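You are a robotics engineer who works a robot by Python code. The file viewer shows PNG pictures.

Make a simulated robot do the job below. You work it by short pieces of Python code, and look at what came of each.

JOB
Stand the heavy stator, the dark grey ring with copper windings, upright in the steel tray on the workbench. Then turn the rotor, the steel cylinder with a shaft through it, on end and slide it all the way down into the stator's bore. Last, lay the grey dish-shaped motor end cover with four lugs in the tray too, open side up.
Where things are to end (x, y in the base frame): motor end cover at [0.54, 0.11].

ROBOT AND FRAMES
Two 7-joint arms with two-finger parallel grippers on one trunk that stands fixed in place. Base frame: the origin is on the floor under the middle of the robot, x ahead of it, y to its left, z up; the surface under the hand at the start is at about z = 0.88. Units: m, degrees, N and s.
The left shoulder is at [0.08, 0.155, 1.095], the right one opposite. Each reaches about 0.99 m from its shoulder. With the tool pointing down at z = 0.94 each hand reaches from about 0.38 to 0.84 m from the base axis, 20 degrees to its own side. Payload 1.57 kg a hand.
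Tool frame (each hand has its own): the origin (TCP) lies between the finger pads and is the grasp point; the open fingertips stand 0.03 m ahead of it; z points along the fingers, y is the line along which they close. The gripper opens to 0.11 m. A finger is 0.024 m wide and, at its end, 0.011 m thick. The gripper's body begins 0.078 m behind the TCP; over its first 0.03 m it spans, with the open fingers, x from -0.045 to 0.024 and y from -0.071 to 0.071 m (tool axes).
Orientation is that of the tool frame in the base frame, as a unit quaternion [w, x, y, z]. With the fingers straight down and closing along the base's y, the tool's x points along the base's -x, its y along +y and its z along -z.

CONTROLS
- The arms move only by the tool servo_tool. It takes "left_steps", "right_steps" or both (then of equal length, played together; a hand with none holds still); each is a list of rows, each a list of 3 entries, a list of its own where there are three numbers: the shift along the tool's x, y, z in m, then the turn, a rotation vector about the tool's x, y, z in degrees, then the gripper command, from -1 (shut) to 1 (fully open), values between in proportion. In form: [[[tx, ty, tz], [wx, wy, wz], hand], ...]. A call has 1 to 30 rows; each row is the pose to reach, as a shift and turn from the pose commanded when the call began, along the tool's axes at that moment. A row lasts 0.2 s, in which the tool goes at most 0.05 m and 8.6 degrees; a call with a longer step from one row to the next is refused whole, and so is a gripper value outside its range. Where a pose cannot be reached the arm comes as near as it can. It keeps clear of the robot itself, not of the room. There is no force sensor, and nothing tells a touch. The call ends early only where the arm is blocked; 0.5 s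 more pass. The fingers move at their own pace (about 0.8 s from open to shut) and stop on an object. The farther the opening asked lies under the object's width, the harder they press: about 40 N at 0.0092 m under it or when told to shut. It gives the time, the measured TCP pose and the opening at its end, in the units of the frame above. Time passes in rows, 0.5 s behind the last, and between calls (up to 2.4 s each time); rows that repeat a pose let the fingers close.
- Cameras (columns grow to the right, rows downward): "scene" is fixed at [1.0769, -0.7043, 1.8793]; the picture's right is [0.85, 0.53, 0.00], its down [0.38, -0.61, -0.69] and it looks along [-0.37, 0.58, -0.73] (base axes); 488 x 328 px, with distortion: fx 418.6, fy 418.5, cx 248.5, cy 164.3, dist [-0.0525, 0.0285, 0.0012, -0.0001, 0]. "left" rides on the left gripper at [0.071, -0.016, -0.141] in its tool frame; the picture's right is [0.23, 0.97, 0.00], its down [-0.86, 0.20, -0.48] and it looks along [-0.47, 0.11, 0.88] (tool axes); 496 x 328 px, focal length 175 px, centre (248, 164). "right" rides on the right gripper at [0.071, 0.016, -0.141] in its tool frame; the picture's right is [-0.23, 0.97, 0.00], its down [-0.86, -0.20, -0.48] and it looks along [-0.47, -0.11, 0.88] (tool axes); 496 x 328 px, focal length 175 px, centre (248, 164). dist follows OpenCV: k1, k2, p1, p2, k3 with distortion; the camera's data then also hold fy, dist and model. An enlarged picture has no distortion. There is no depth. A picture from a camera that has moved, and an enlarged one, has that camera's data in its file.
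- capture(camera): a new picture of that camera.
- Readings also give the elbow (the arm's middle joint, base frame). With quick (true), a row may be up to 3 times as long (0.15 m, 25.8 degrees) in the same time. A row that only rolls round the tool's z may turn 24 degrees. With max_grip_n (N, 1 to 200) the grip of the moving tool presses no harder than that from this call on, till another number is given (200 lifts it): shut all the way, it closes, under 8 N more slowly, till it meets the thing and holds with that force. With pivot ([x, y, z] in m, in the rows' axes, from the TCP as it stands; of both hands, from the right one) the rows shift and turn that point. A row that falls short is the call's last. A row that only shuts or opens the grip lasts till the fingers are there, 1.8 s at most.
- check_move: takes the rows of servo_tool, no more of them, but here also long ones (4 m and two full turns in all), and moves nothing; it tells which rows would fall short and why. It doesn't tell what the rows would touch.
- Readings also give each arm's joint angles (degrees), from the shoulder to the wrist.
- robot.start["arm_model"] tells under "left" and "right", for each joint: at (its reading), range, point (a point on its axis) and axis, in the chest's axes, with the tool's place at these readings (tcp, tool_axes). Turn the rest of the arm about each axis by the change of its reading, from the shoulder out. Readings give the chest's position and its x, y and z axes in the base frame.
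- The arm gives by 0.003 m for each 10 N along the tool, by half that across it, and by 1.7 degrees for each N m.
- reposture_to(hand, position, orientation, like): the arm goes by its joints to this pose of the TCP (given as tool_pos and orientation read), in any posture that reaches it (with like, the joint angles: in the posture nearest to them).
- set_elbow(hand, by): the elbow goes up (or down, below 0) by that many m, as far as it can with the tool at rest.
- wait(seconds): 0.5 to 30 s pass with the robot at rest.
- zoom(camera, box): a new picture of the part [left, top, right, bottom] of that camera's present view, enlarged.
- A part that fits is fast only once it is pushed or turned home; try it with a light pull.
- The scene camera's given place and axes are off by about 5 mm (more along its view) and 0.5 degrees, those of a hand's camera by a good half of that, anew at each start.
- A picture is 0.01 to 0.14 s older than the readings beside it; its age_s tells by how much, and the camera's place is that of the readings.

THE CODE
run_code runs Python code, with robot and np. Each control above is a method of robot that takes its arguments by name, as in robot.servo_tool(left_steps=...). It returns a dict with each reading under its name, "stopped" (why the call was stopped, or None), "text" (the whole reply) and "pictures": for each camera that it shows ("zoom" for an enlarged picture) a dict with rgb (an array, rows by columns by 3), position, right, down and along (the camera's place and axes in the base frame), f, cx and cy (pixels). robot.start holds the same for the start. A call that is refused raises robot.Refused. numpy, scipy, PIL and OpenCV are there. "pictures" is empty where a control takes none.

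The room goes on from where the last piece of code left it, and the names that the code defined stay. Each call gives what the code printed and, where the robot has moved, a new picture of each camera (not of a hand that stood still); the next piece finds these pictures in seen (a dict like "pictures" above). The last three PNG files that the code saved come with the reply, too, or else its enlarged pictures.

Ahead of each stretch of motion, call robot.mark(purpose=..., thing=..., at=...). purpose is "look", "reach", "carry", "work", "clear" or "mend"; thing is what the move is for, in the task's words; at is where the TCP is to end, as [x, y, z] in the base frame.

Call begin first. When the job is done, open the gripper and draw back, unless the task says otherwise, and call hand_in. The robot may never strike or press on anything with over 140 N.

Request:
begin()

```text
The code runs in /workdir/runs/start0.
time: 0.0
left_tool_pos: [0.5916, 0.3876, 1.1671]
left_orientation: [0.001, -0.001, 1.0, -0.001]
left_opening: 0.1099
left_joint angles: [17.1, 23.0, -3.4, 72.8, -7.3, 81.0, -19.3]
left_elbow: [0.2587, 0.2701, 1.4273]
right_tool_pos: [0.5377, -0.0875, 1.1804]
right_orientation: [0.001, 0.0, 1.0, 0.0]
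right_opening: 0.1101
right_joint angles: [-14.9, 12.6, -0.2, 93.5, -9.0, 76.2, 17.0]
right_elbow: [0.1988, -0.1856, 1.4709]
chest position: [0.0834, 0.0009, 1.0951]
chest axes: [[1.0, -0.0002, -0.0031], [0.0002, 1.0, -0.0006], [0.0031, 0.0006, 1.0]]
at 0 s; pictures: scene, right, left
```

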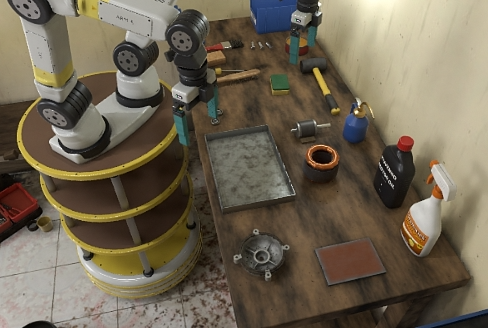

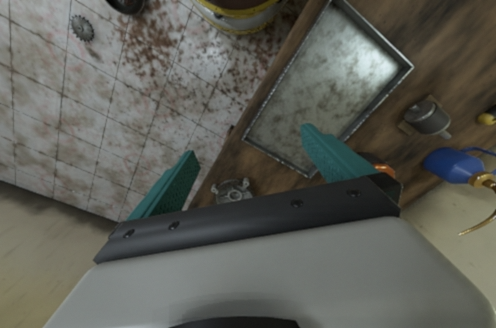

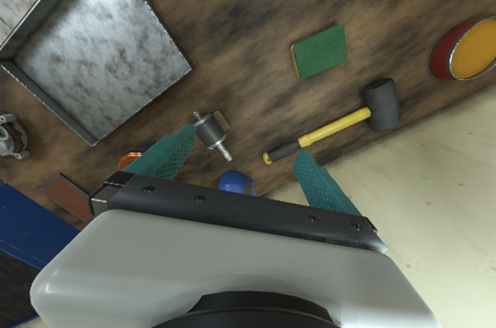

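```python
import json
print(robot.start.keys())
print(json.dumps(robot.start['arm_model']))
for k,v in robot.start['pictures'].items():
    print(k,{a:(b if a!='rgb' else b.shape) for a,b in v.items()})
z1=robot.zoom(camera='scene',box=[270,100,370,200])
z2=robot.zoom(camera='scene',box=[220,215,310,295])
z3=robot.zoom(camera='scene',box=[190,110,320,225])
print(z1['text'])
print({a:(b if a!='rgb' else b.shape) for a,b in z1['pictures']['zoom'].items()})
```

```text
dict_keys(['stopped', 'text', 'time', 'left_tool_pos', 'left_orientation', 'left_opening', 'left_joint angles', 'left_elbow', 'right_tool_pos', 'right_orientation', 'right_opening', 'right_joint angles', 'right_elbow', 'chest position', 'chest axes', 'pictures', 'arm_model'])
{"left": {"at": [17.08, 22.96, -3.44, 72.82, -7.31, 81.02, -19.29], "range": [[-129.0, 129.0], [-84.0, 118.0], [-147.0, 147.0], [2.0, 147.0], [-164.0, 164.0], [-115.0, 115.0], [-172.0, 172.0]], "point": [[-0.0029, 0.1305, -0.1476], [-0.0034, 0.1543, 0.0005], [0.0402, 0.1848, 0.1054], [0.175, 0.2661, 0.3336], [0.2827, 0.309, 0.3546], [0.5034, 0.3861, 0.3189], [0.5037, 0.3862, 0.2489]], "axis": [[-0.0031, 0.1587, 0.9873], [-0.2932, 0.9438, -0.1526], [-0.3701, -0.2592, -0.8921], [-0.3456, 0.9298, -0.1268], [-0.9332, -0.3263, 0.1509], [-0.3302, 0.9439, -0.0011], [-0.0053, -0.0007, 1.0]], "slides": [false, false, false, false, false, false, false], "tcp": [0.5046, 0.3863, 0.0759], "tool_axes": [[-1.0, 0.0002, -0.0053], [0.0002, 1.0, 0.0007], [0.0053, 0.0007, -1.0]]}, "right": {"at": [-14.91, 12.62, -0.24, 93.48, -9.05, 76.22, 16.99], "range": [[-129.0, 129.0], [-84.0, 118.0], [-147.0, 147.0], [2.0, 147.0], [-164.0, 164.0], [-115.0, 115.0], [-172.0, 172.0]], "point": [[-0.0029, -0.1317, -0.1478], [-0.0034, -0.1557, 0.0003], [0.0211, -0.1675,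 0.1147], [0.1147, -0.1843, 0.3752], [0.2284, -0.1559, 0.3863], [0.4484, -0.0887, 0.3315], [0.4488, -0.0885, 0.2615]], "axis": [[0.0031, 0.1599, -0.9871], [-0.2577, 0.9539, 0.1537], [0.2082, -0.1005, 0.9729], [-0.2538, 0.9551, 0.153], [0.9302, 0.2843, -0.2321], [-0.2923, 0.9563, 0.0001], [0.006, 0.0019, -1.0]], "slides": [false, false, false, false, false, false, false], "tcp": [0.4499, -0.0882, 0.0885], "tool_axes": [[-1.0, -0.0001, -0.006], [-0.0001, 1.0, 0.0019], [0.006, 0.0019, -1.0]]}}
scene {'position': array([ 1.0769, -0.7043,  1.8793]), 'right': array([0.8477, 0.5304, 0.    ]), 'down': array([ 0.3847, -0.6148, -0.6885]), 'along': array([-0.3652,  0.5836, -0.7253]), 'f': 418.6, 'cx': 248.5, 'cy': 164.3, 'fy': 418.5, 'dist': array([-0.0525,  0.0285,  0.0012, -0.0001,  0.    ]), 'model': 'radial', 'age_s': 0.021, 'rgb': (328, 488, 3)}
right {'position': array([ 0.4662, -0.0704,  1.3204]), 'right': array([2.274e-01, 9.738e-01, 1.000e-04]), 'down': array([ 0.8559, -0.1998,  0.477 ]), 'along': array([ 0.4646, -0.1084, -0.8788]), 'f': 175.2, 'cx': 248.0, 'cy': 164.0, 'age_s': 0.032, 'rgb': (328, 496, 3)}
left {'position': array([0.5204, 0.3717, 1.3083]), 'right': array([-2.279e-01,  9.736e-01, -9.000e-04]), 'down': array([0.8551, 0.2006, 0.4781]), 'along': array([ 0.4657,  0.1082, -0.8783]), 'f': 175.2, 'cx': 248.0, 'cy': 164.0, 'age_s': 0.043, 'rgb': (328, 496, 3)}
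3.26 times; it has an f, cx and cy of its own
{'position': array([ 1.0769, -0.7043,  1.8793]), 'right': array([0.8477, 0.5304, 0.    ]), 'down': array([ 0.3847, -0.6148, -0.6885]), 'along': array([-0.3652,  0.5836, -0.7253]), 'f': 1363.3, 'cx': 9.9, 'cy': 210.8, 'age_s': 0.021, 'rgb': (327, 488, 3)}
at 0 s; pictures: 002_zoom.png, 003_zoom.png, 004_zoom.png
```

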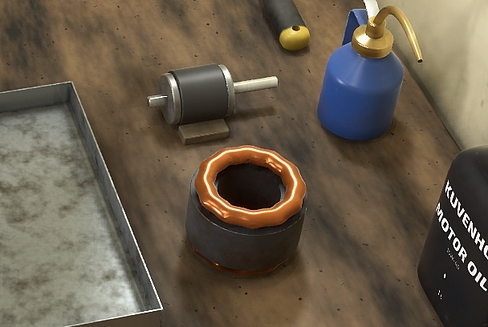

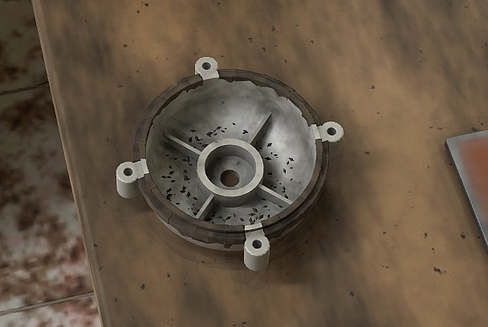

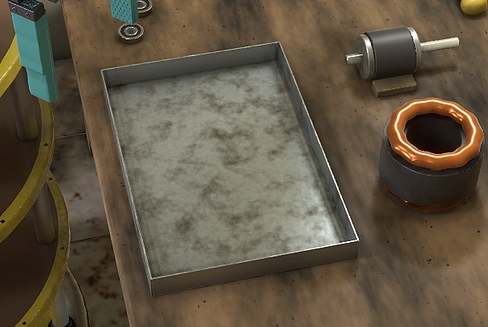

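```python
from PIL import Image
import cv2, os
def save(p,name,s=2):
    im=Image.fromarray(np.asarray(p['rgb']).astype(np.uint8))
    im=im.resize((int(im.width*s),int(im.height*s)),Image.LANCZOS); im.save(name)
def zm(cam,box,name=None,s=2):
    p=robot.zoom(camera=cam,box=box)['pictures']['zoom']
    if name: save(p,name,s)
    return p
zr=zm('scene',[270,104,351,158],'rotor_s.png')
zs=zm('scene',[281,137,362,191],'stator_s.png')
zl=zm('left',[168,104,251,165],'rotor_l.png')
for p in (zr,zs,zl): print({a:(b if a!='rgb' else b.shape) for a,b in p.items()})
```

```text
{'position': array([ 1.0769, -0.7043,  1.8793]), 'right': array([0.8477, 0.5304, 0.    ]), 'down': array([ 0.3847, -0.6148, -0.6885]), 'along': array([-0.3652,  0.5836, -0.7253]), 'f': 2507.3, 'cx': -128.8, 'cy': 364.1, 'age_s': 0.021, 'rgb': (327, 488, 3)}
{'position': array([ 1.0769, -0.7043,  1.8793]), 'right': array([0.8477, 0.5304, 0.    ]), 'down': array([ 0.3847, -0.6148, -0.6885]), 'along': array([-0.3652,  0.5836, -0.7253]), 'f': 2509.9, 'cx': -195.2, 'cy': 165.6, 'age_s': 0.021, 'rgb': (327, 488, 3)}
{'position': array([0.5204, 0.3717, 1.3083]), 'right': array([-2.279e-01,  9.736e-01, -9.000e-04]), 'down': array([0.8551, 0.2006, 0.4781]), 'along': array([ 0.4657,  0.1082, -0.8783]), 'f': 942.0, 'cx': 455.0, 'cy': 322.6, 'age_s': 0.043, 'rgb': (328, 496, 3)}
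at 0 s; pictures: rotor_s.png, stator_s.png, rotor_l.png
```

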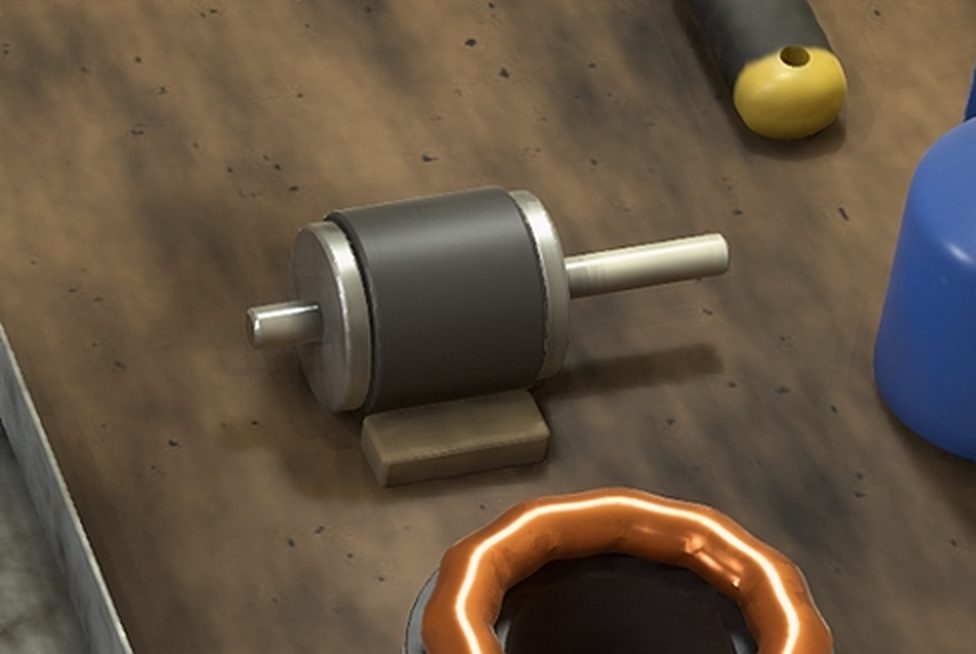

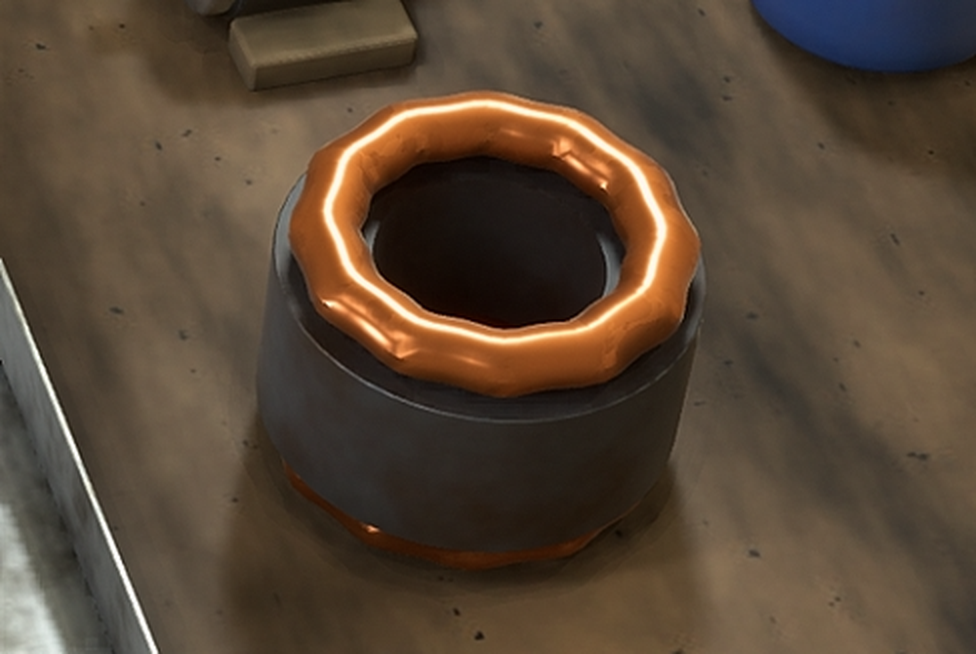

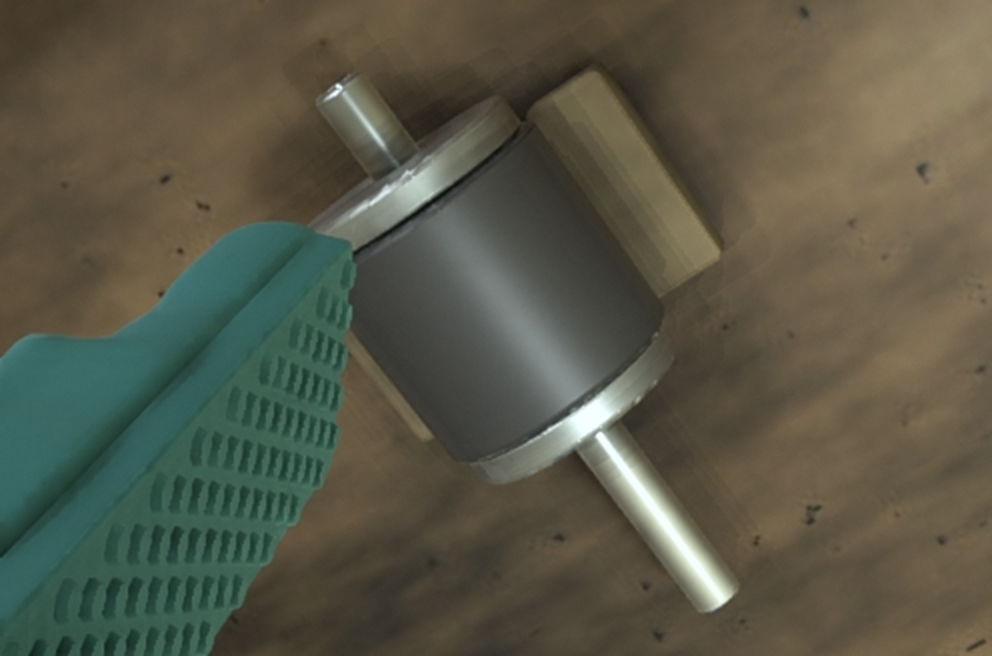

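```python
from scipy.spatial.transform import Rotation as Rot
from scipy.optimize import least_squares
np.set_printoptions(precision=4,suppress=True,linewidth=150)
def ray(p,u,v,s=1):
    if s!=1:
        u=(u+0.5)/s-0.5; v=(v+0.5)/s-0.5
    if 'dist' in p and p.get('dist') is not None:
        K=np.array([[p['f'],0,p['cx']],[0,p.get('fy',p['f']),p['cy']],[0,0,1]])
        x,y=cv2.undistortPoints(np.array([[[u,v]]],float),K,np.array(p['dist'],float))[0,0]
    else:
        x=(u-p['cx'])/p['f']; y=(v-p['cy'])/p['f']
    d=x*np.array(p['right'])+y*np.array(p['down'])+np.array(p['along'])
    return np.array(p['position'],float),d/np.linalg.norm(d)
def onz(p,u,v,z,s=1):
    o,d=ray(p,u,v,s); return o+d*(z-o[2])/d[2]
def tri(*rs):
    A=np.zeros((3,3));b=np.zeros(3)
    for o,d in rs:
        M=np.eye(3)-np.outer(d,d);A+=M;b+=M@o
    X=np.linalg.solve(A,b)
    return X,[round(float(np.linalg.norm(np.cross(X-o,d))),4) for o,d in rs]
def proj(p,X,s=1):
    X=np.atleast_2d(X)-np.array(p['position'])
    c=np.stack([X@p['right'],X@p['down'],X@p['along']],1)
    if 'dist' in p and p.get('dist') is not None:
        K=np.array([[p['f'],0,p['cx']],[0,p.get('fy',p['f']),p['cy']],[0,0,1]])
        uv=cv2.projectPoints(c,np.zeros(3),np.zeros(3),K,np.array(p['dist'],float))[0][:,0]
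    else:
        uv=np.stack([p['f']*c[:,0]/c[:,2]+p['cx'],p['f']*c[:,1]/c[:,2]+p['cy']],1)
    return (uv+0.5)*s-0.5
a=tri(ray(zr,254,327,2),ray(zl,337,88,2)); b=tri(ray(zr,724,254,2),ray(zl,718,598,2))
print(a,b,np.linalg.norm(a[0]-b[0]))
zt_s=zm('scene',[195,115,315,220],'tray_s.png',3)
zt_l=zm('left',[0,0,220,155],'tray_l.png',2)
zt_r=zm('right',[225,0,445,190],'tray_r.png',3)
```

```text
(array([0.6307, 0.2785, 0.9187]), [0.0029, 0.0029]) (array([0.7303, 0.3763, 0.9178]), [0.0053, 0.0053]) 0.13962818443525088
at 0 s; pictures: tray_s.png, tray_l.png, tray_r.png
```

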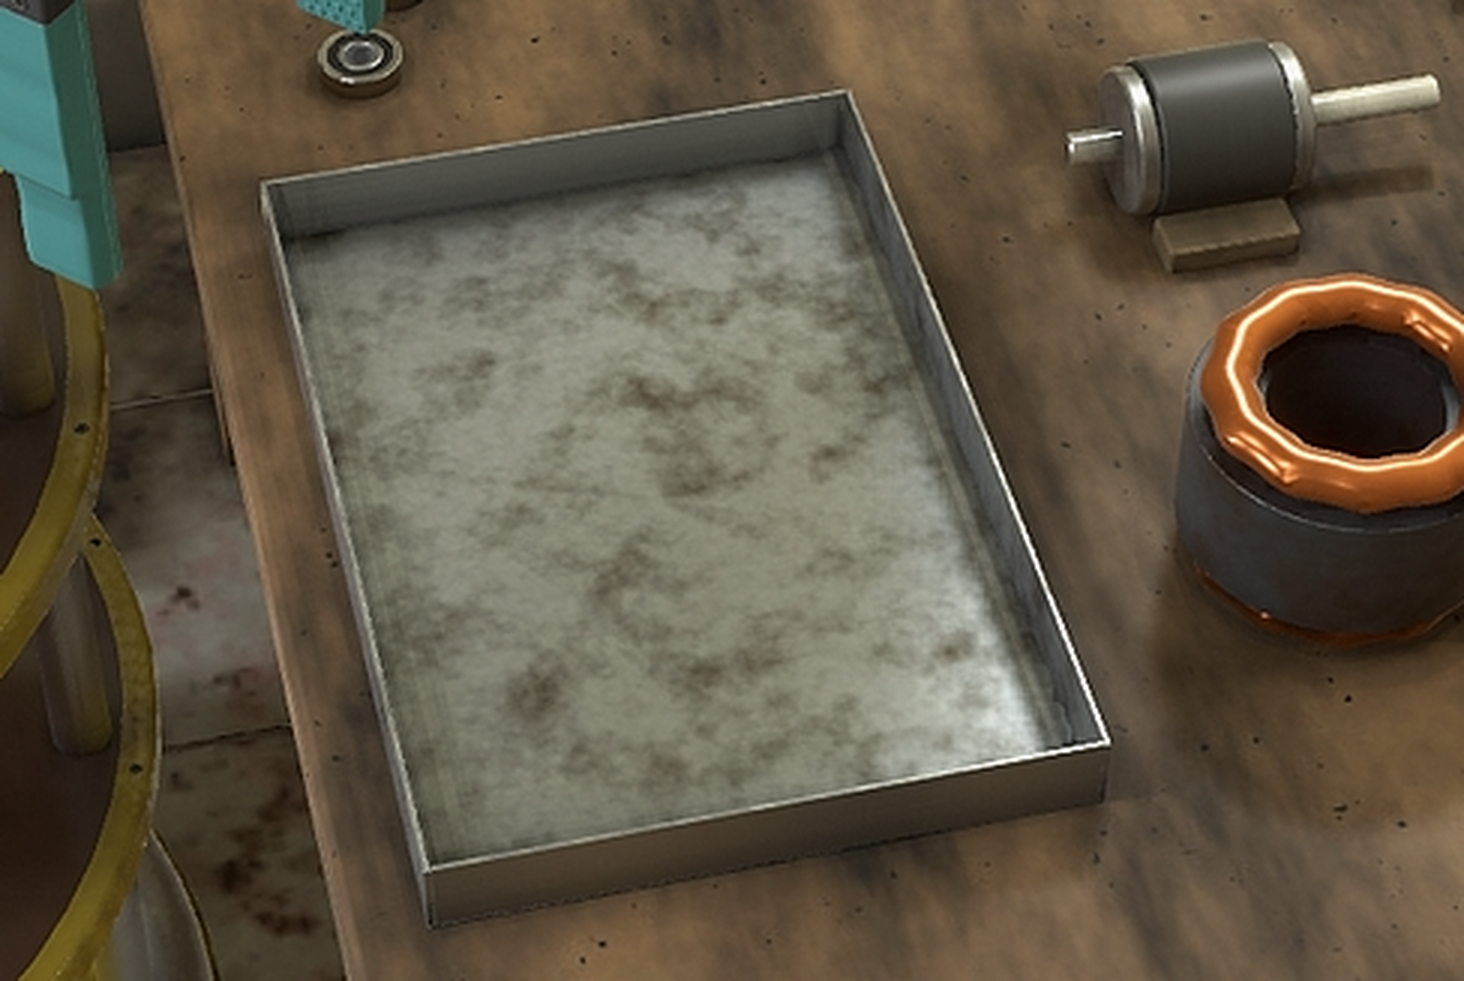

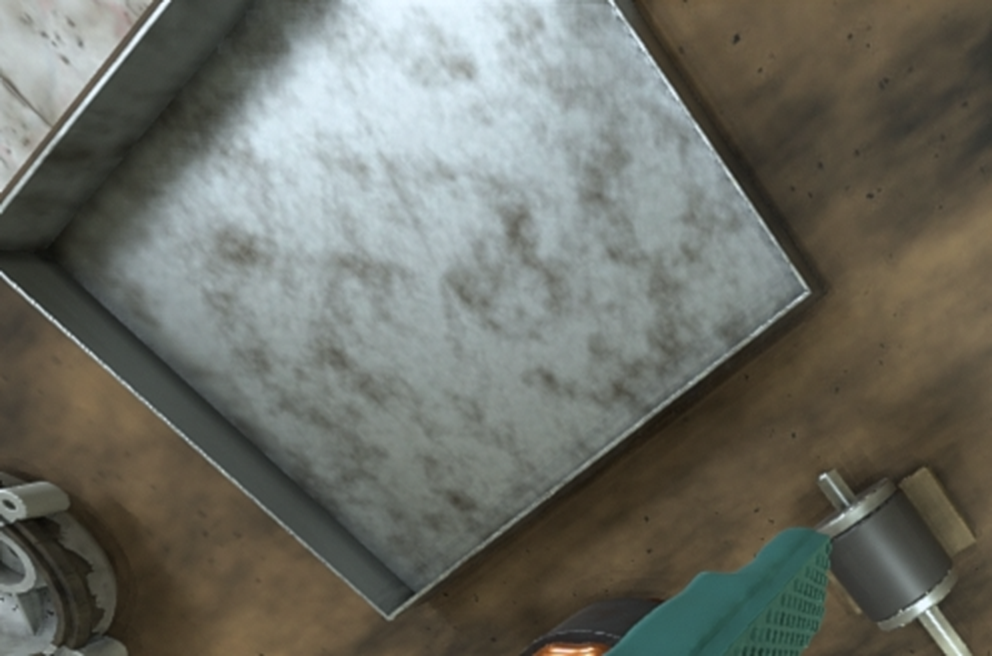

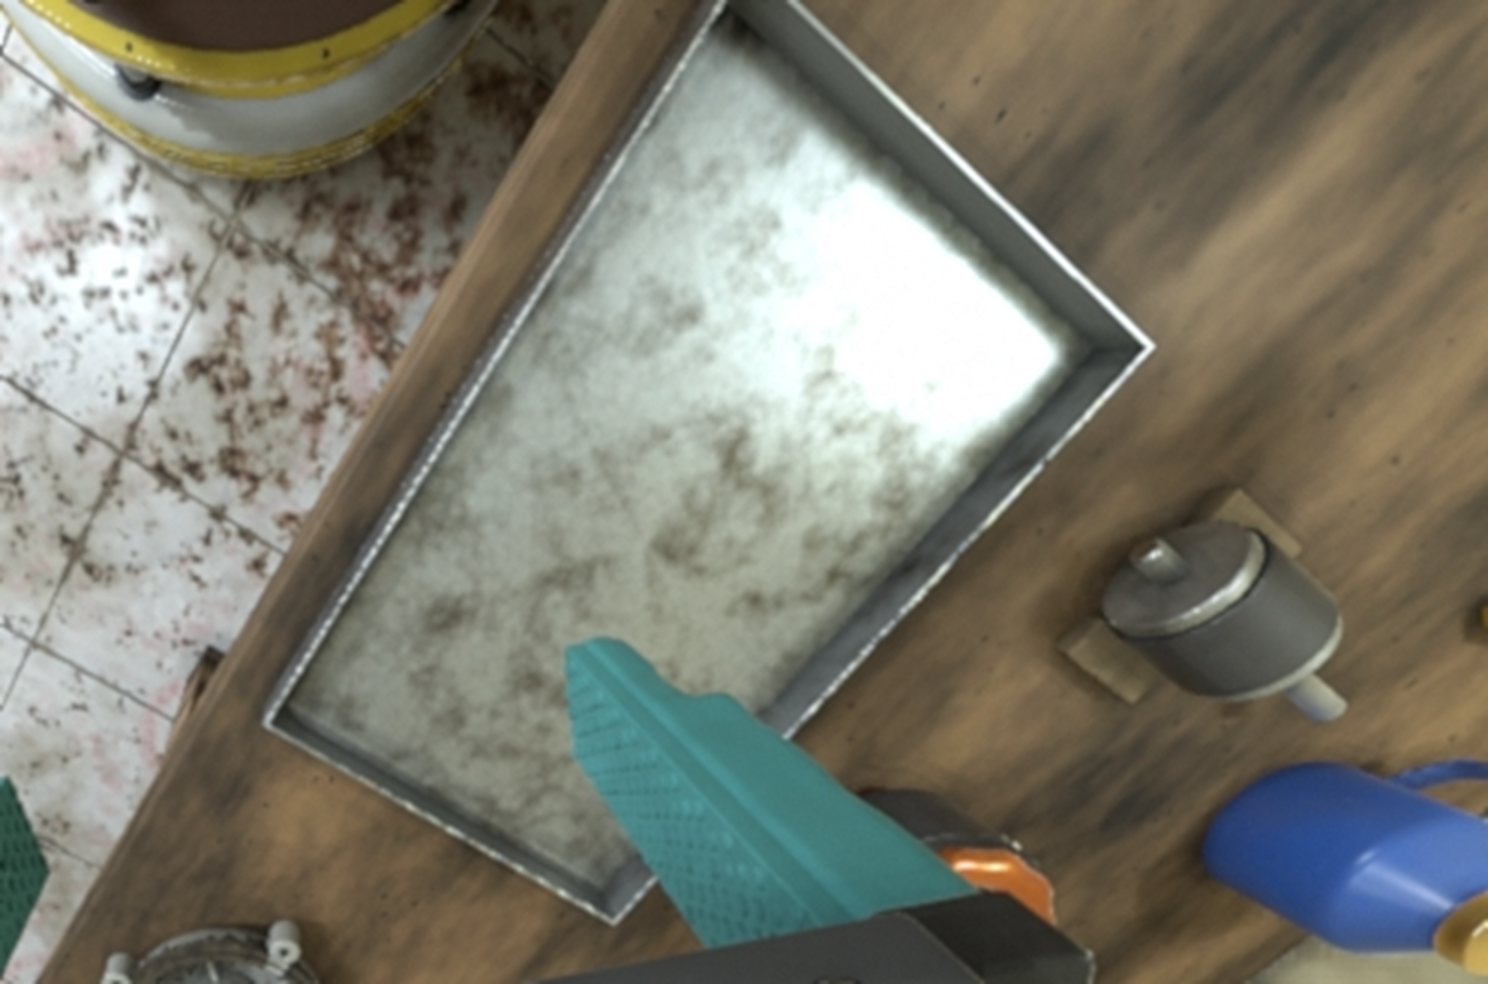

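```python
for n,rs in dict(B=[ray(zt_s,849,92,3),ray(zt_l,810,292,2),ray(zt_r,1151,346,3)],C=[ray(zt_s,1108,743,3),ray(zt_l,389,617,2),ray(zt_r,614,921,3)],D=[ray(zt_s,428,871,3),ray(zt_r,267,722,3)]).items():
    print(n,tri(*rs))
z_s2=zm('scene',[255,50,345,110],'s2.png',3)
z_l2=zm('left',[250,15,420,175],'l2.png',3)
z_s3=zm('scene',[222,222,303,288],'s3.png',3)
```

```text
B (array([0.5442, 0.2633, 0.9133]), [0.0057, 0.0027, 0.0066])
C (array([0.7695, 0.0392, 0.9101]), [0.006, 0.0023, 0.0047])
D (array([ 0.615 , -0.1155,  0.909 ]), [0.0035, 0.0035])
at 0 s; pictures: s2.png, l2.png, s3.png
```

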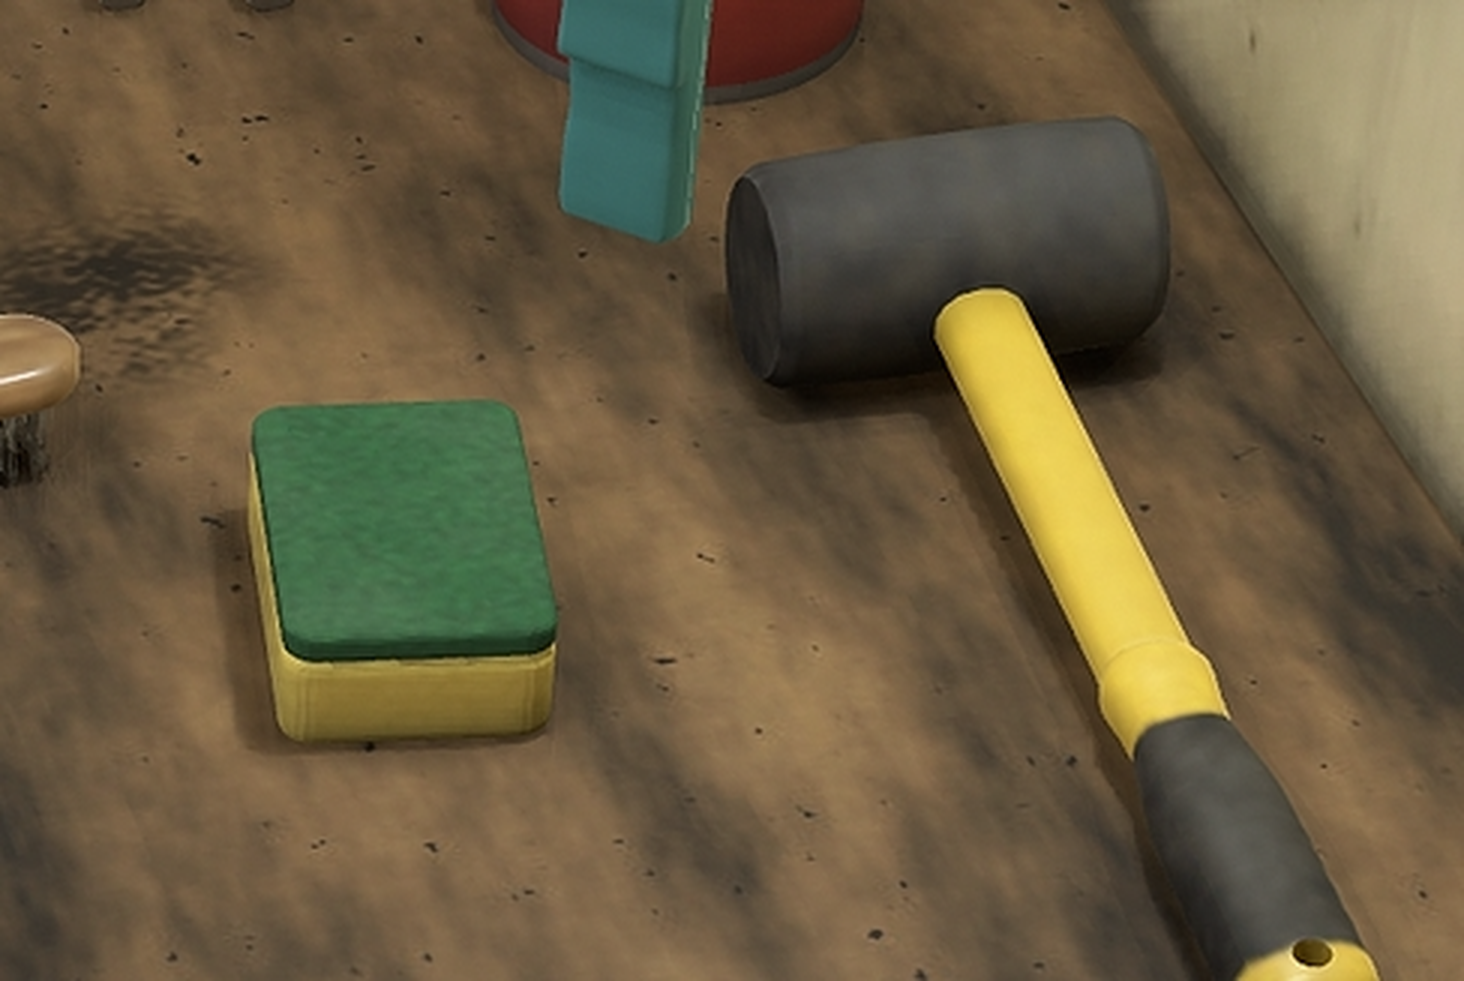

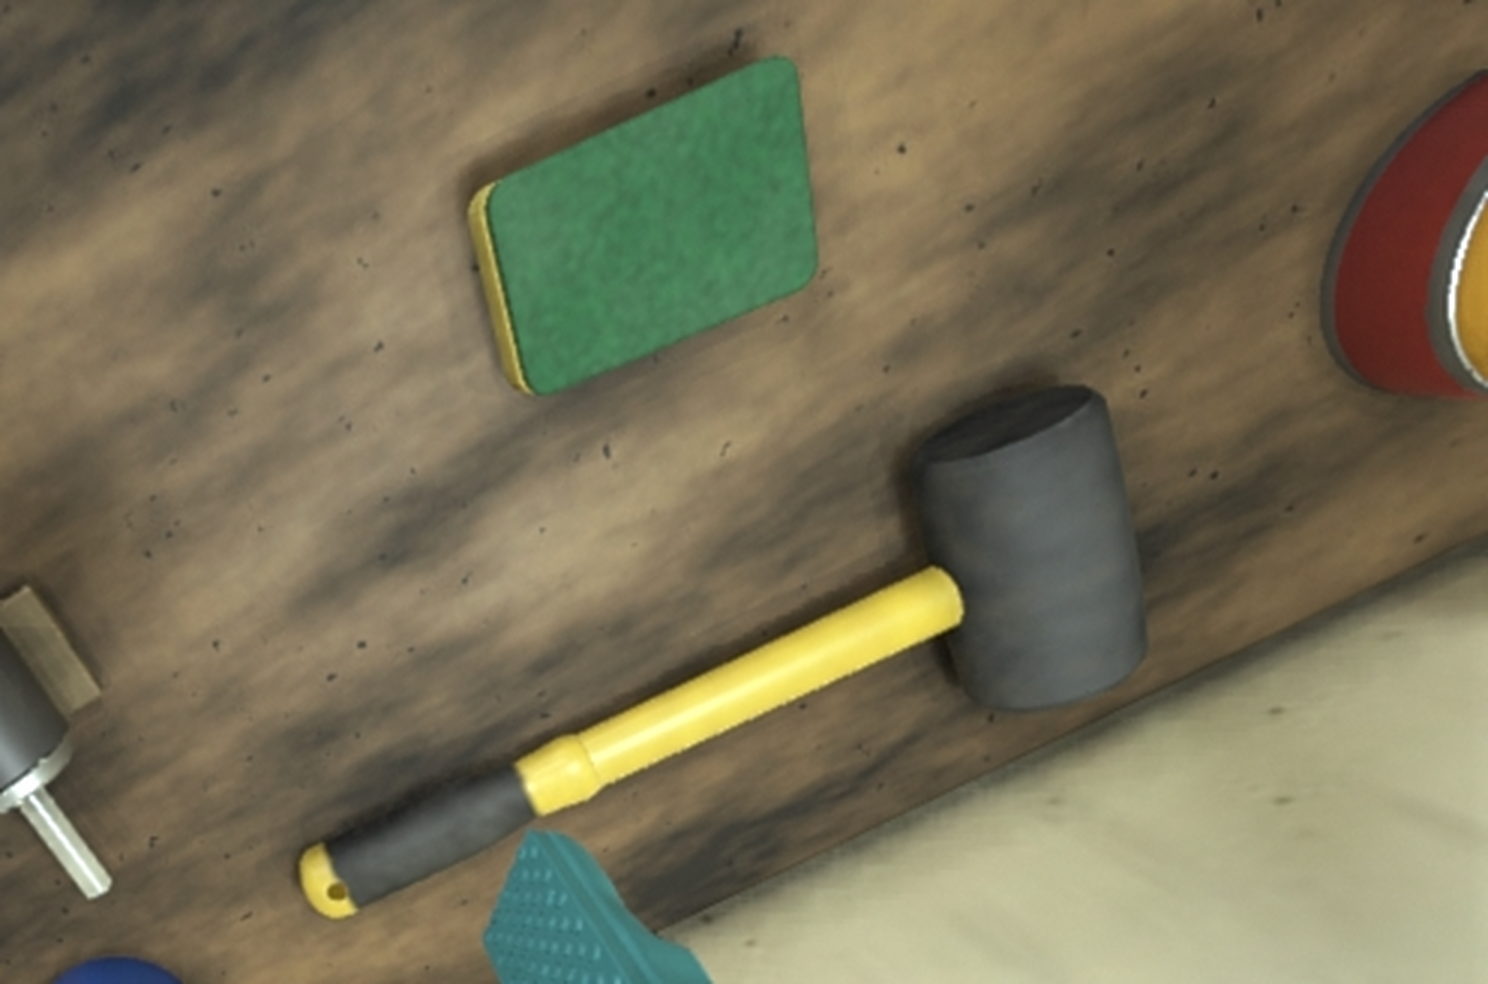

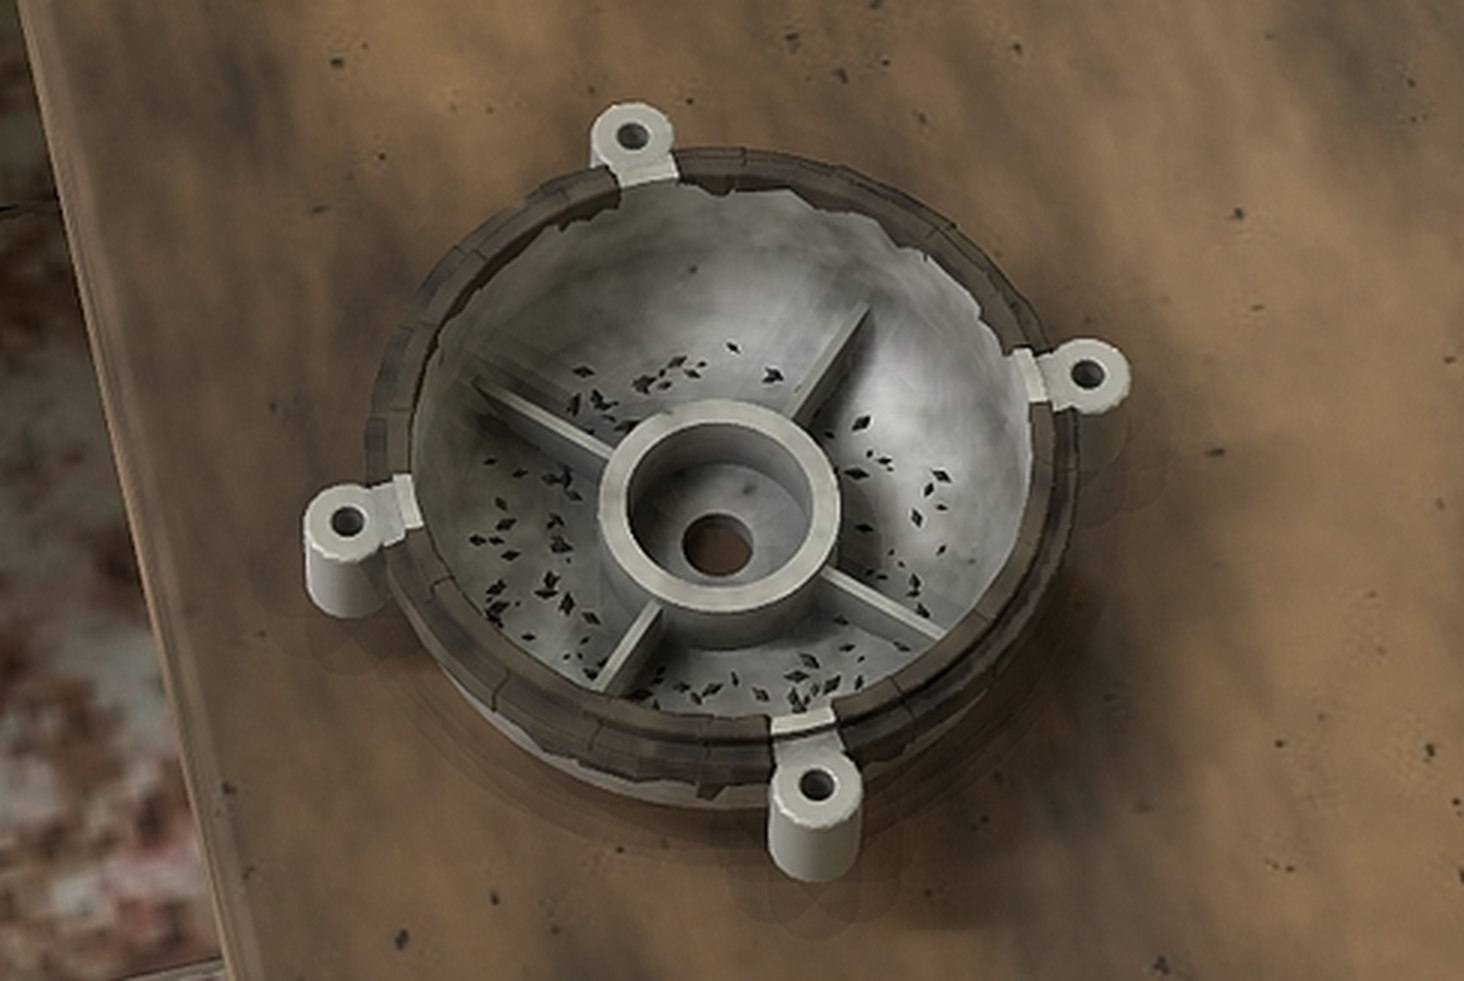

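```python
import time
def tiles(cam,x0,y0,x1,y1,w=124,h=82):
    T=[]
    W=488 if cam=='scene' else 496
    xs=np.linspace(x0,x1-w,max(1,int(np.ceil((x1-x0-8)/(w-8))))); ys=np.linspace(y0,y1-h,max(1,int(np.ceil((y1-y0-8)/(h-8)))))
    for x in xs:
        for y in ys:
            T.append(robot.zoom(camera=cam,box=[int(x),int(y),int(x)+w,int(y)+h])['pictures']['zoom'])
    return T
CORR={'scene':np.zeros(6),'left':np.zeros(6),'right':np.zeros(6)}
def cor(p,cam,c=None):
    c=CORR[cam] if c is None else c
    R=np.stack([p['right'],p['down'],p['along']],1)
    U,_,Vt=np.linalg.svd(R);R=U@Vt
    q=dict(p); q['position']=np.array(p['position'])+R@c[:3]
    R2=R@Rot.from_rotvec(c[3:]).as_matrix()
    q['right'],q['down'],q['along']=R2.T
    return q
def ortho(T,cam,z,ext,res=0.0007):
    xs=np.arange(ext[0],ext[1],res); ys=np.arange(ext[2],ext[3],res)
    X,Y=np.meshgrid(xs,ys[::-1])
    P=np.stack([X.ravel(),Y.ravel(),np.full(X.size,z)],1)
    out=np.zeros(X.shape+(3,),np.float32); wt=np.zeros(X.shape,np.float32)
    for p in T:
        q=cor(p,cam); uv=proj(q,P).astype(np.float32)
        dep=((P-q['position'])@q['along']).reshape(X.shape)
        u=uv[:,0].reshape(X.shape);v=uv[:,1].reshape(X.shape)
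        h,w=p['rgb'].shape[:2]
        m=np.clip(np.minimum(np.minimum(u-1,w-2-u),np.minimum(v-1,h-2-v)),0,10)*(dep>0.02)
        im=cv2.remap(p['rgb'],u,v,cv2.INTER_LINEAR).astype(np.float32)
        out+=im*m[...,None];wt+=m
    return (out/np.maximum(wt,1e-6)[...,None]).astype(np.uint8),wt>0,xs,ys[::-1]
t=time.time()
V0s=tiles('scene',180,30,460,328); V0l=tiles('left',0,0,496,246); V0r=tiles('right',170,0,496,240)
print(time.time()-t,len(V0s),len(V0l),len(V0r))
ext=[0.25,1.05,-0.3,0.85]
for n,T,c in (('s',V0s,'scene'),('l',V0l,'left'),('r',V0r,'right')):
    im,m,xs,ys=ortho(T,c,0.88,ext,0.001); Image.fromarray(im).save(f'o_{n}.png')
```

```text
12.687649726867676 12 20 12
at 0 s; pictures: o_s.png, o_l.png, o_r.png
```

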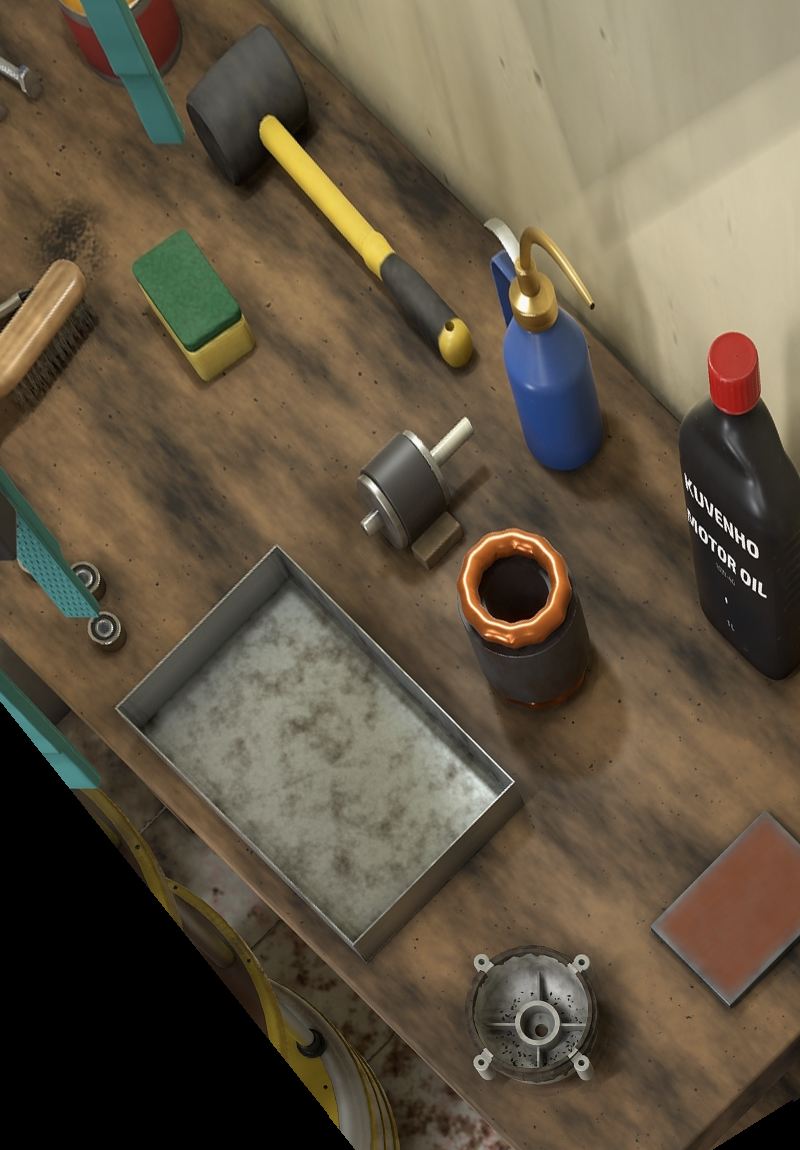

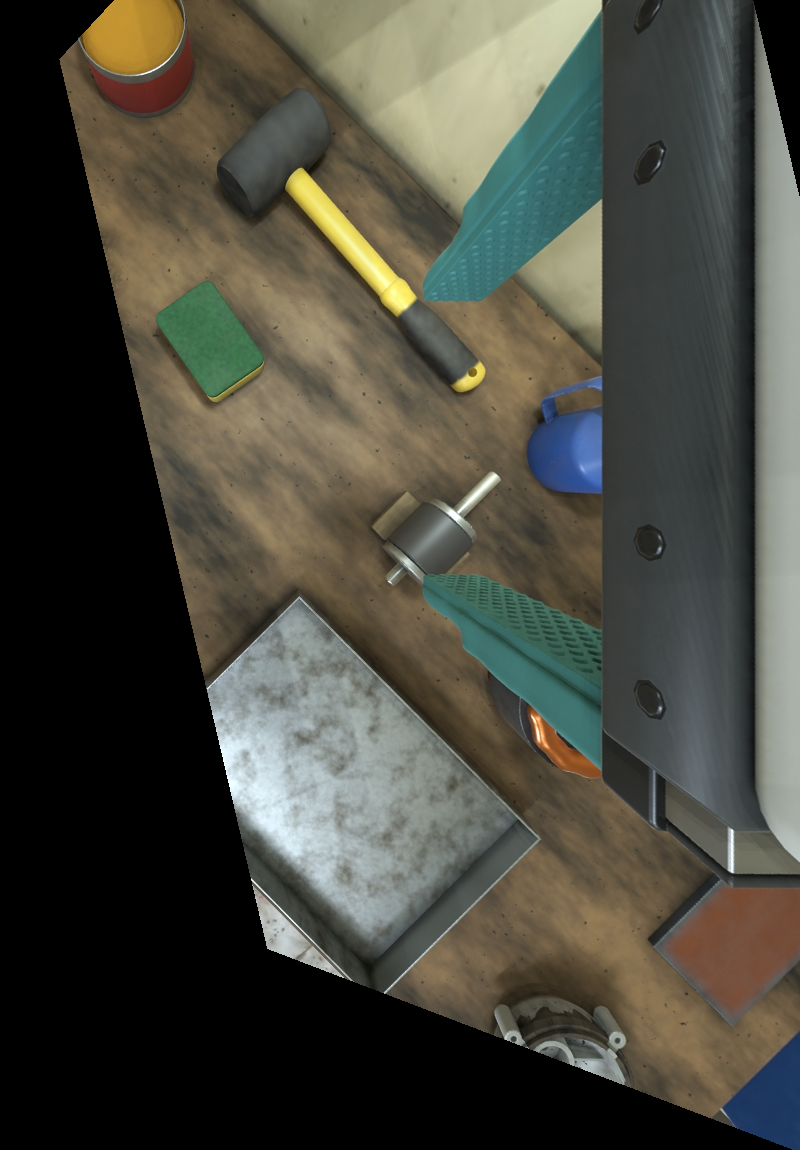

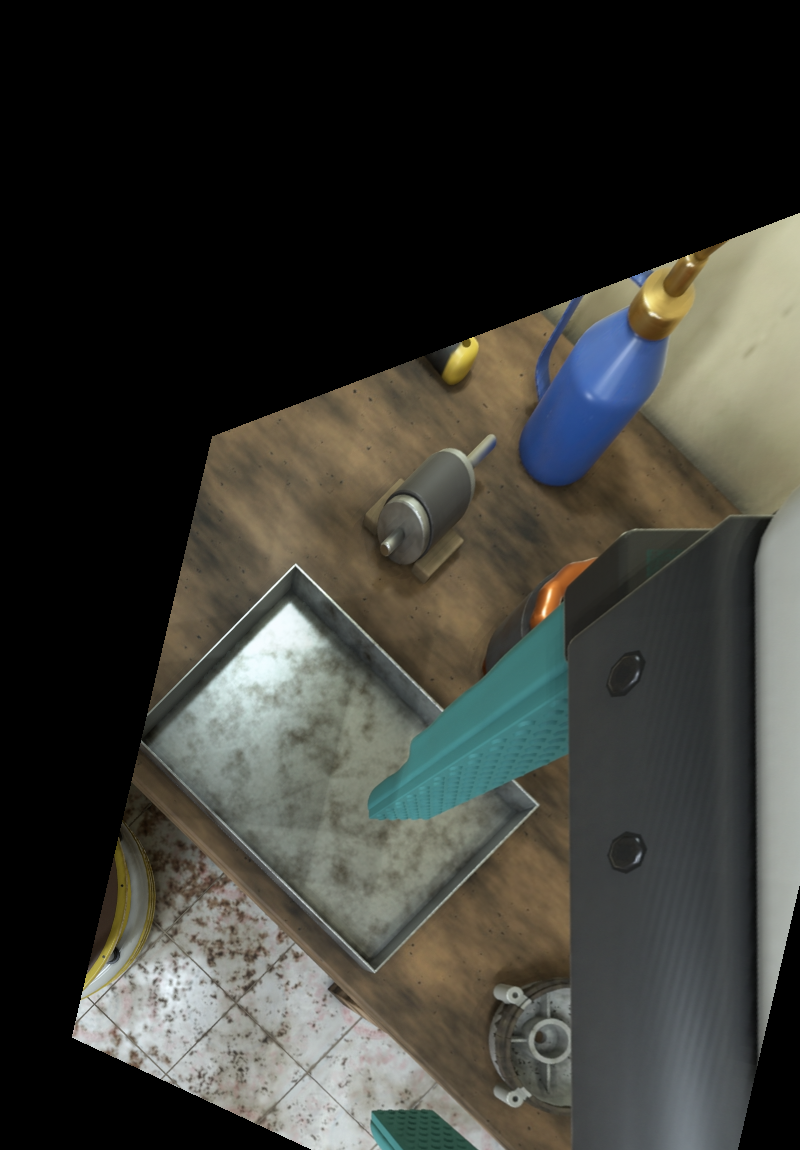

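```python
from scipy import ndimage as ndi
def hp(im,s1=1.0,s2=7):
    g=np.log(im.astype(np.float32).mean(2)+10)
    return cv2.GaussianBlur(g,(0,0),s1)-cv2.GaussianBlur(g,(0,0),s2)
def match(TA,ca,TB,cb,z,ext,res=0.0007,half=26,srch=26,step=30,thr=0.6,cache={}):
    A,ma,xs,ys=ortho(TA,ca,z,ext,res);B,mb,_,_=ortho(TB,cb,z,ext,res)
    a=hp(A);b=hp(B);out=[]
    R=half+srch
    for i in range(R,a.shape[0]-R,step):
        for j in range(R,a.shape[1]-R,step):
            if not(ma[i-half-8:i+half+9,j-half-8:j+half+9].all() and mb[i-R:i+R+1,j-R:j+R+1].all()):continue
            t=a[i-half:i+half+1,j-half:j+half+1]
            if np.abs(t).max()>0.55 or t.std()<0.012:continue
            r=cv2.matchTemplate(b[i-R:i+R+1,j-R:j+R+1],t,cv2.TM_CCOEFF_NORMED)
            k,l=np.unravel_index(r.argmax(),r.shape)
            if r[k,l]<thr or k in(0,2*srch) or l in(0,2*srch):continue
            dk=0.5*(r[k-1,l]-r[k+1,l])/(r[k-1,l]-2*r[k,l]+r[k+1,l]);dl=0.5*(r[k,l-1]-r[k,l+1])/(r[k,l-1]-2*r[k,l]+r[k,l+1])
            Pa=np.array([xs[j],ys[i],z]);Pb=Pa+np.array([(l+dl-srch)*res,-(k+dk-srch)*res,0])
            out.append((Pa,Pb,r[k,l]))
    if not out: return None
    Pa=np.array([o[0] for o in out]);Pb=np.array([o[1] for o in out])
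    def loc(T,c,P):
        q=cor(T[0],c);R=np.stack([q['right'],q['down'],q['along']],1);d=(P-q['position'])@R
        return d/np.linalg.norm(d,axis=1)[:,None]
    return dict(A=TA[0],ca=ca,B=TB[0],cb=cb,da=loc(TA,ca,Pa),db=loc(TB,cb,Pb),Pa=Pa,Pb=Pb,sc=np.array([o[2] for o in out]))
TA_,TB_,TC_,TD_=np.array([0.39,0.109]),np.array([0.544,0.263]),np.array([0.7695,0.039]),np.array([0.615,-0.1155])
def intray(P,m=0.0):
    c=(TB_+TD_)/2;e1=(TC_-TB_)/np.linalg.norm(TC_-TB_);e2=np.array([-e1[1],e1[0]])
    d=P[:,:2]-c
    return (np.abs(d@e1)<0.159+m)&(np.abs(d@e2)<0.11+m)
M=[match(V0s,'scene',V0l,'left',0.88,ext,srch=36),match(V0s,'scene',V0r,'right',0.88,ext,srch=36),match(V0l,'left',V0r,'right',0.88,ext,srch=36)]
for m in M: print(len(m['Pa']),np.median(m['Pb']-m['Pa'],0),intray(m['Pa']).sum())
```

```text
327 [ 0.003  -0.0134  0.    ] 83
220 [-0.0023 -0.0112  0.    ] 108
215 [-0.0059  0.0016  0.    ] 100
at 0 s; pictures: none, as the robot has not moved
```

```python
def Rof(q): return np.stack([q['right'],q['down'],q['along']],1)
def hit(p,cam,c,d,z):
    q=cor(p,cam,c);D=d@Rof(q).T;o=q['position']
    return o+D*((z-o[2])/D[:,2])[:,None]
ZT=0.88;ZF=0.882
VIEWC={}
def bundle(M,verbose=True,sv=(0.0003,0.0012)):
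    global ZT,ZF
    views=[]
    for m in M:
        for k,c in(('A','ca'),('B','cb')):
            if m[c]!='scene' and id(m[k]) not in views: views.append(id(m[k]))
    def unpack(x):
        return {'scene':x[0:6],'left':x[6:12],'right':x[12:18]},x[18],x[19],{v:x[20+6*i:26+6*i] for i,v in enumerate(views)}
    def res(x,raw=False):
        C,zt,zf,VC=unpack(x);r=[]
        for m in M:
            tr=intray(m['Pa'],-0.025);keep=tr|~intray(m['Pa'],0.03)
            z=np.where(tr,zf,zt)
            ca=C[m['ca']]+VC.get(id(m['A']),0);cb=C[m['cb']]+VC.get(id(m['B']),0)
            e=(hit(m['A'],m['ca'],ca,m['da'],z)-hit(m['B'],m['cb'],cb,m['db'],z))[keep,:2]
            r.append(e if raw else e.ravel()/0.0004)
        if raw:return r
        r=np.concatenate(r); r=np.sign(r)*np.sqrt(np.log1p(r*r))*0.7
        pri=[C['scene']/np.array([.004,.004,.007,.006,.006,.006]),C['left']/np.array([.002,.002,.003,.004,.004,.004]),C['right']/np.array([.002,.002,.003,.004,.004,.004]),[(zt-0.88)/0.01,(zf-zt-0.002)/0.003]]
        pri+=[v/np.array([sv[0]]*3+[sv[1]]*3) for v in VC.values()]
        return np.concatenate([r]+pri)
    x0=np.concatenate([CORR['scene'],CORR['left'],CORR['right'],[ZT,ZF]]+[VIEWC.get(v,np.zeros(6)) for v in views])
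    s=least_squares(res,x0,x_scale=0.003)
    C,ZT,ZF,VC=unpack(s.x);CORR.update(C);VIEWC.update(VC)
    sd=np.sqrt(np.diag(np.linalg.inv(s.jac.T@s.jac)))
    if verbose:
        for i,k in enumerate(C):print(k,C[k][:3]*1000,np.degrees(C[k][3:]),'sd',(sd[6*i:6*i+3]*1000).round(1),np.degrees(sd[6*i+3:6*i+6]).round(2))
        print('ZT',ZT,'ZF',ZF,sd[18:20])
        print('median err mm',[(len(e),round(float(np.median(np.linalg.norm(e,axis=1))*1000),2)) for e in res(s.x,True)])
bundle(M)
M=[match(V0s,'scene',V0l,'left',ZT,ext,srch=8),match(V0s,'scene',V0r,'right',ZT,ext,srch=8),match(V0l,'left',V0r,'right',ZT,ext,srch=8)]
bundle(M)
S=lambda p:cor(p,'scene');L=lambda p:cor(p,'left');Rr=lambda p:cor(p,'right')
for n,rs in dict(B=[ray(S(zt_s),849,92,3),ray(L(zt_l),810,292,2),ray(Rr(zt_r),1151,346,3)],C=[ray(S(zt_s),1108,743,3),ray(L(zt_l),389,617,2),ray(Rr(zt_r),614,921,3)],D=[ray(S(zt_s),428,871,3),ray(Rr(zt_r),267,722,3)],
  short=[ray(S(zr),254,327,2),ray(L(zl),337,88,2),ray(Rr(zt_r),1152,552,3)],long=[ray(S(zr),724,254,2),ray(L(zl),718,598,2)]).items():
    print(n,tri(*rs))
```

```text
scene [-0.7392  2.3612 11.489 ] [-0.26   -0.1568  0.1026] sd [2.4 2.2 4.7] [0.02 0.09 0.09]
left [ 0.2321  0.5881 -3.6532] [ 0.1743  0.2784 -0.1686] sd [1.8 1.5 1.9] [0.08 0.09 0.12]
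right [-0.1236  0.2984  1.7297] [-0.3088 -0.1231  0.2876] sd [1.6 1.4 1.9] [0.07 0.09 0.12]
ZT 0.878037643000011 ZF 0.8800717512270003 [0.0026 0.0026]
median err mm [(313, 0.26), (178, 0.21), (181, 0.19)]
scene [-0.7737  2.7359 10.6235] [-0.256  -0.1493  0.0964] sd [2.4 2.2 4.7] [0.02 0.08 0.09]
left [ 0.3688  0.5253 -3.6107] [ 0.149   0.2796 -0.1707] sd [1.8 1.5 1.9] [0.07 0.09 0.12]
right [-0.1391  0.3547  1.6226] [-0.3193 -0.1333  0.2794] sd [1.6 1.4 1.9] [0.07 0.09 0.12]
ZT 0.8777340770648695 ZF 0.8797457318483545 [0.0026 0.0026]
median err mm [(388, 0.17), (195, 0.18), (183, 0.13)]
B (array([0.5451, 0.2607, 0.9068]), [0.0005, 0.0003, 0.0005])
C (array([0.7714, 0.035 , 0.9069]), [0.0008, 0.0005, 0.0006])
D (array([ 0.617 , -0.1197,  0.9054]), [0.0004, 0.0004])
short (array([0.6299, 0.2758, 0.908 ]), [0.0008, 0.0005, 0.001])
long (array([0.7304, 0.3756, 0.9065]), [0.0003, 0.0003])
at 0 s; pictures: none, as the robot has not moved
```

```python
from PIL import ImageDraw
def circ(c,r,ax=(0,0,1),n=120):
    ax=np.array(ax,float);ax/=np.linalg.norm(ax)
    a=np.cross(ax,[1,0,0] if abs(ax[0])<0.9 else [0,1,0]);a/=np.linalg.norm(a);b=np.cross(ax,a)
    t=np.linspace(0,2*np.pi,n);return np.array(c)+r*(np.outer(np.cos(t),a)+np.outer(np.sin(t),b))
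def overlay(q,curves,name,s=3,gam=1.0):
    rgb=(255*(q['rgb']/255.)**gam).astype(np.uint8)
    im=Image.fromarray(rgb).resize((q['rgb'].shape[1]*s,q['rgb'].shape[0]*s),Image.LANCZOS);d=ImageDraw.Draw(im)
    cols=['lime','cyan','red','yellow','magenta','white']
    for i,cv in enumerate(curves):
        for u,v in proj(q,cv,s): d.ellipse([u-1,v-1,u+1,v+1],fill=cols[i%6])
    im.save(name)
zs2=zm('scene',[288,140,356,186]); overlay(S(zs2),[],'a.png',3,0.55)
zl2=zm('left',[100,135,165,178]); overlay(L(zl2),[],'b.png',2,0.6)
zr2=zm('right',[345,140,410,183]); overlay(Rr(zr2),[],'c.png',2,0.6)
```

```text
at 0 s; pictures: a.png, b.png, c.png
```

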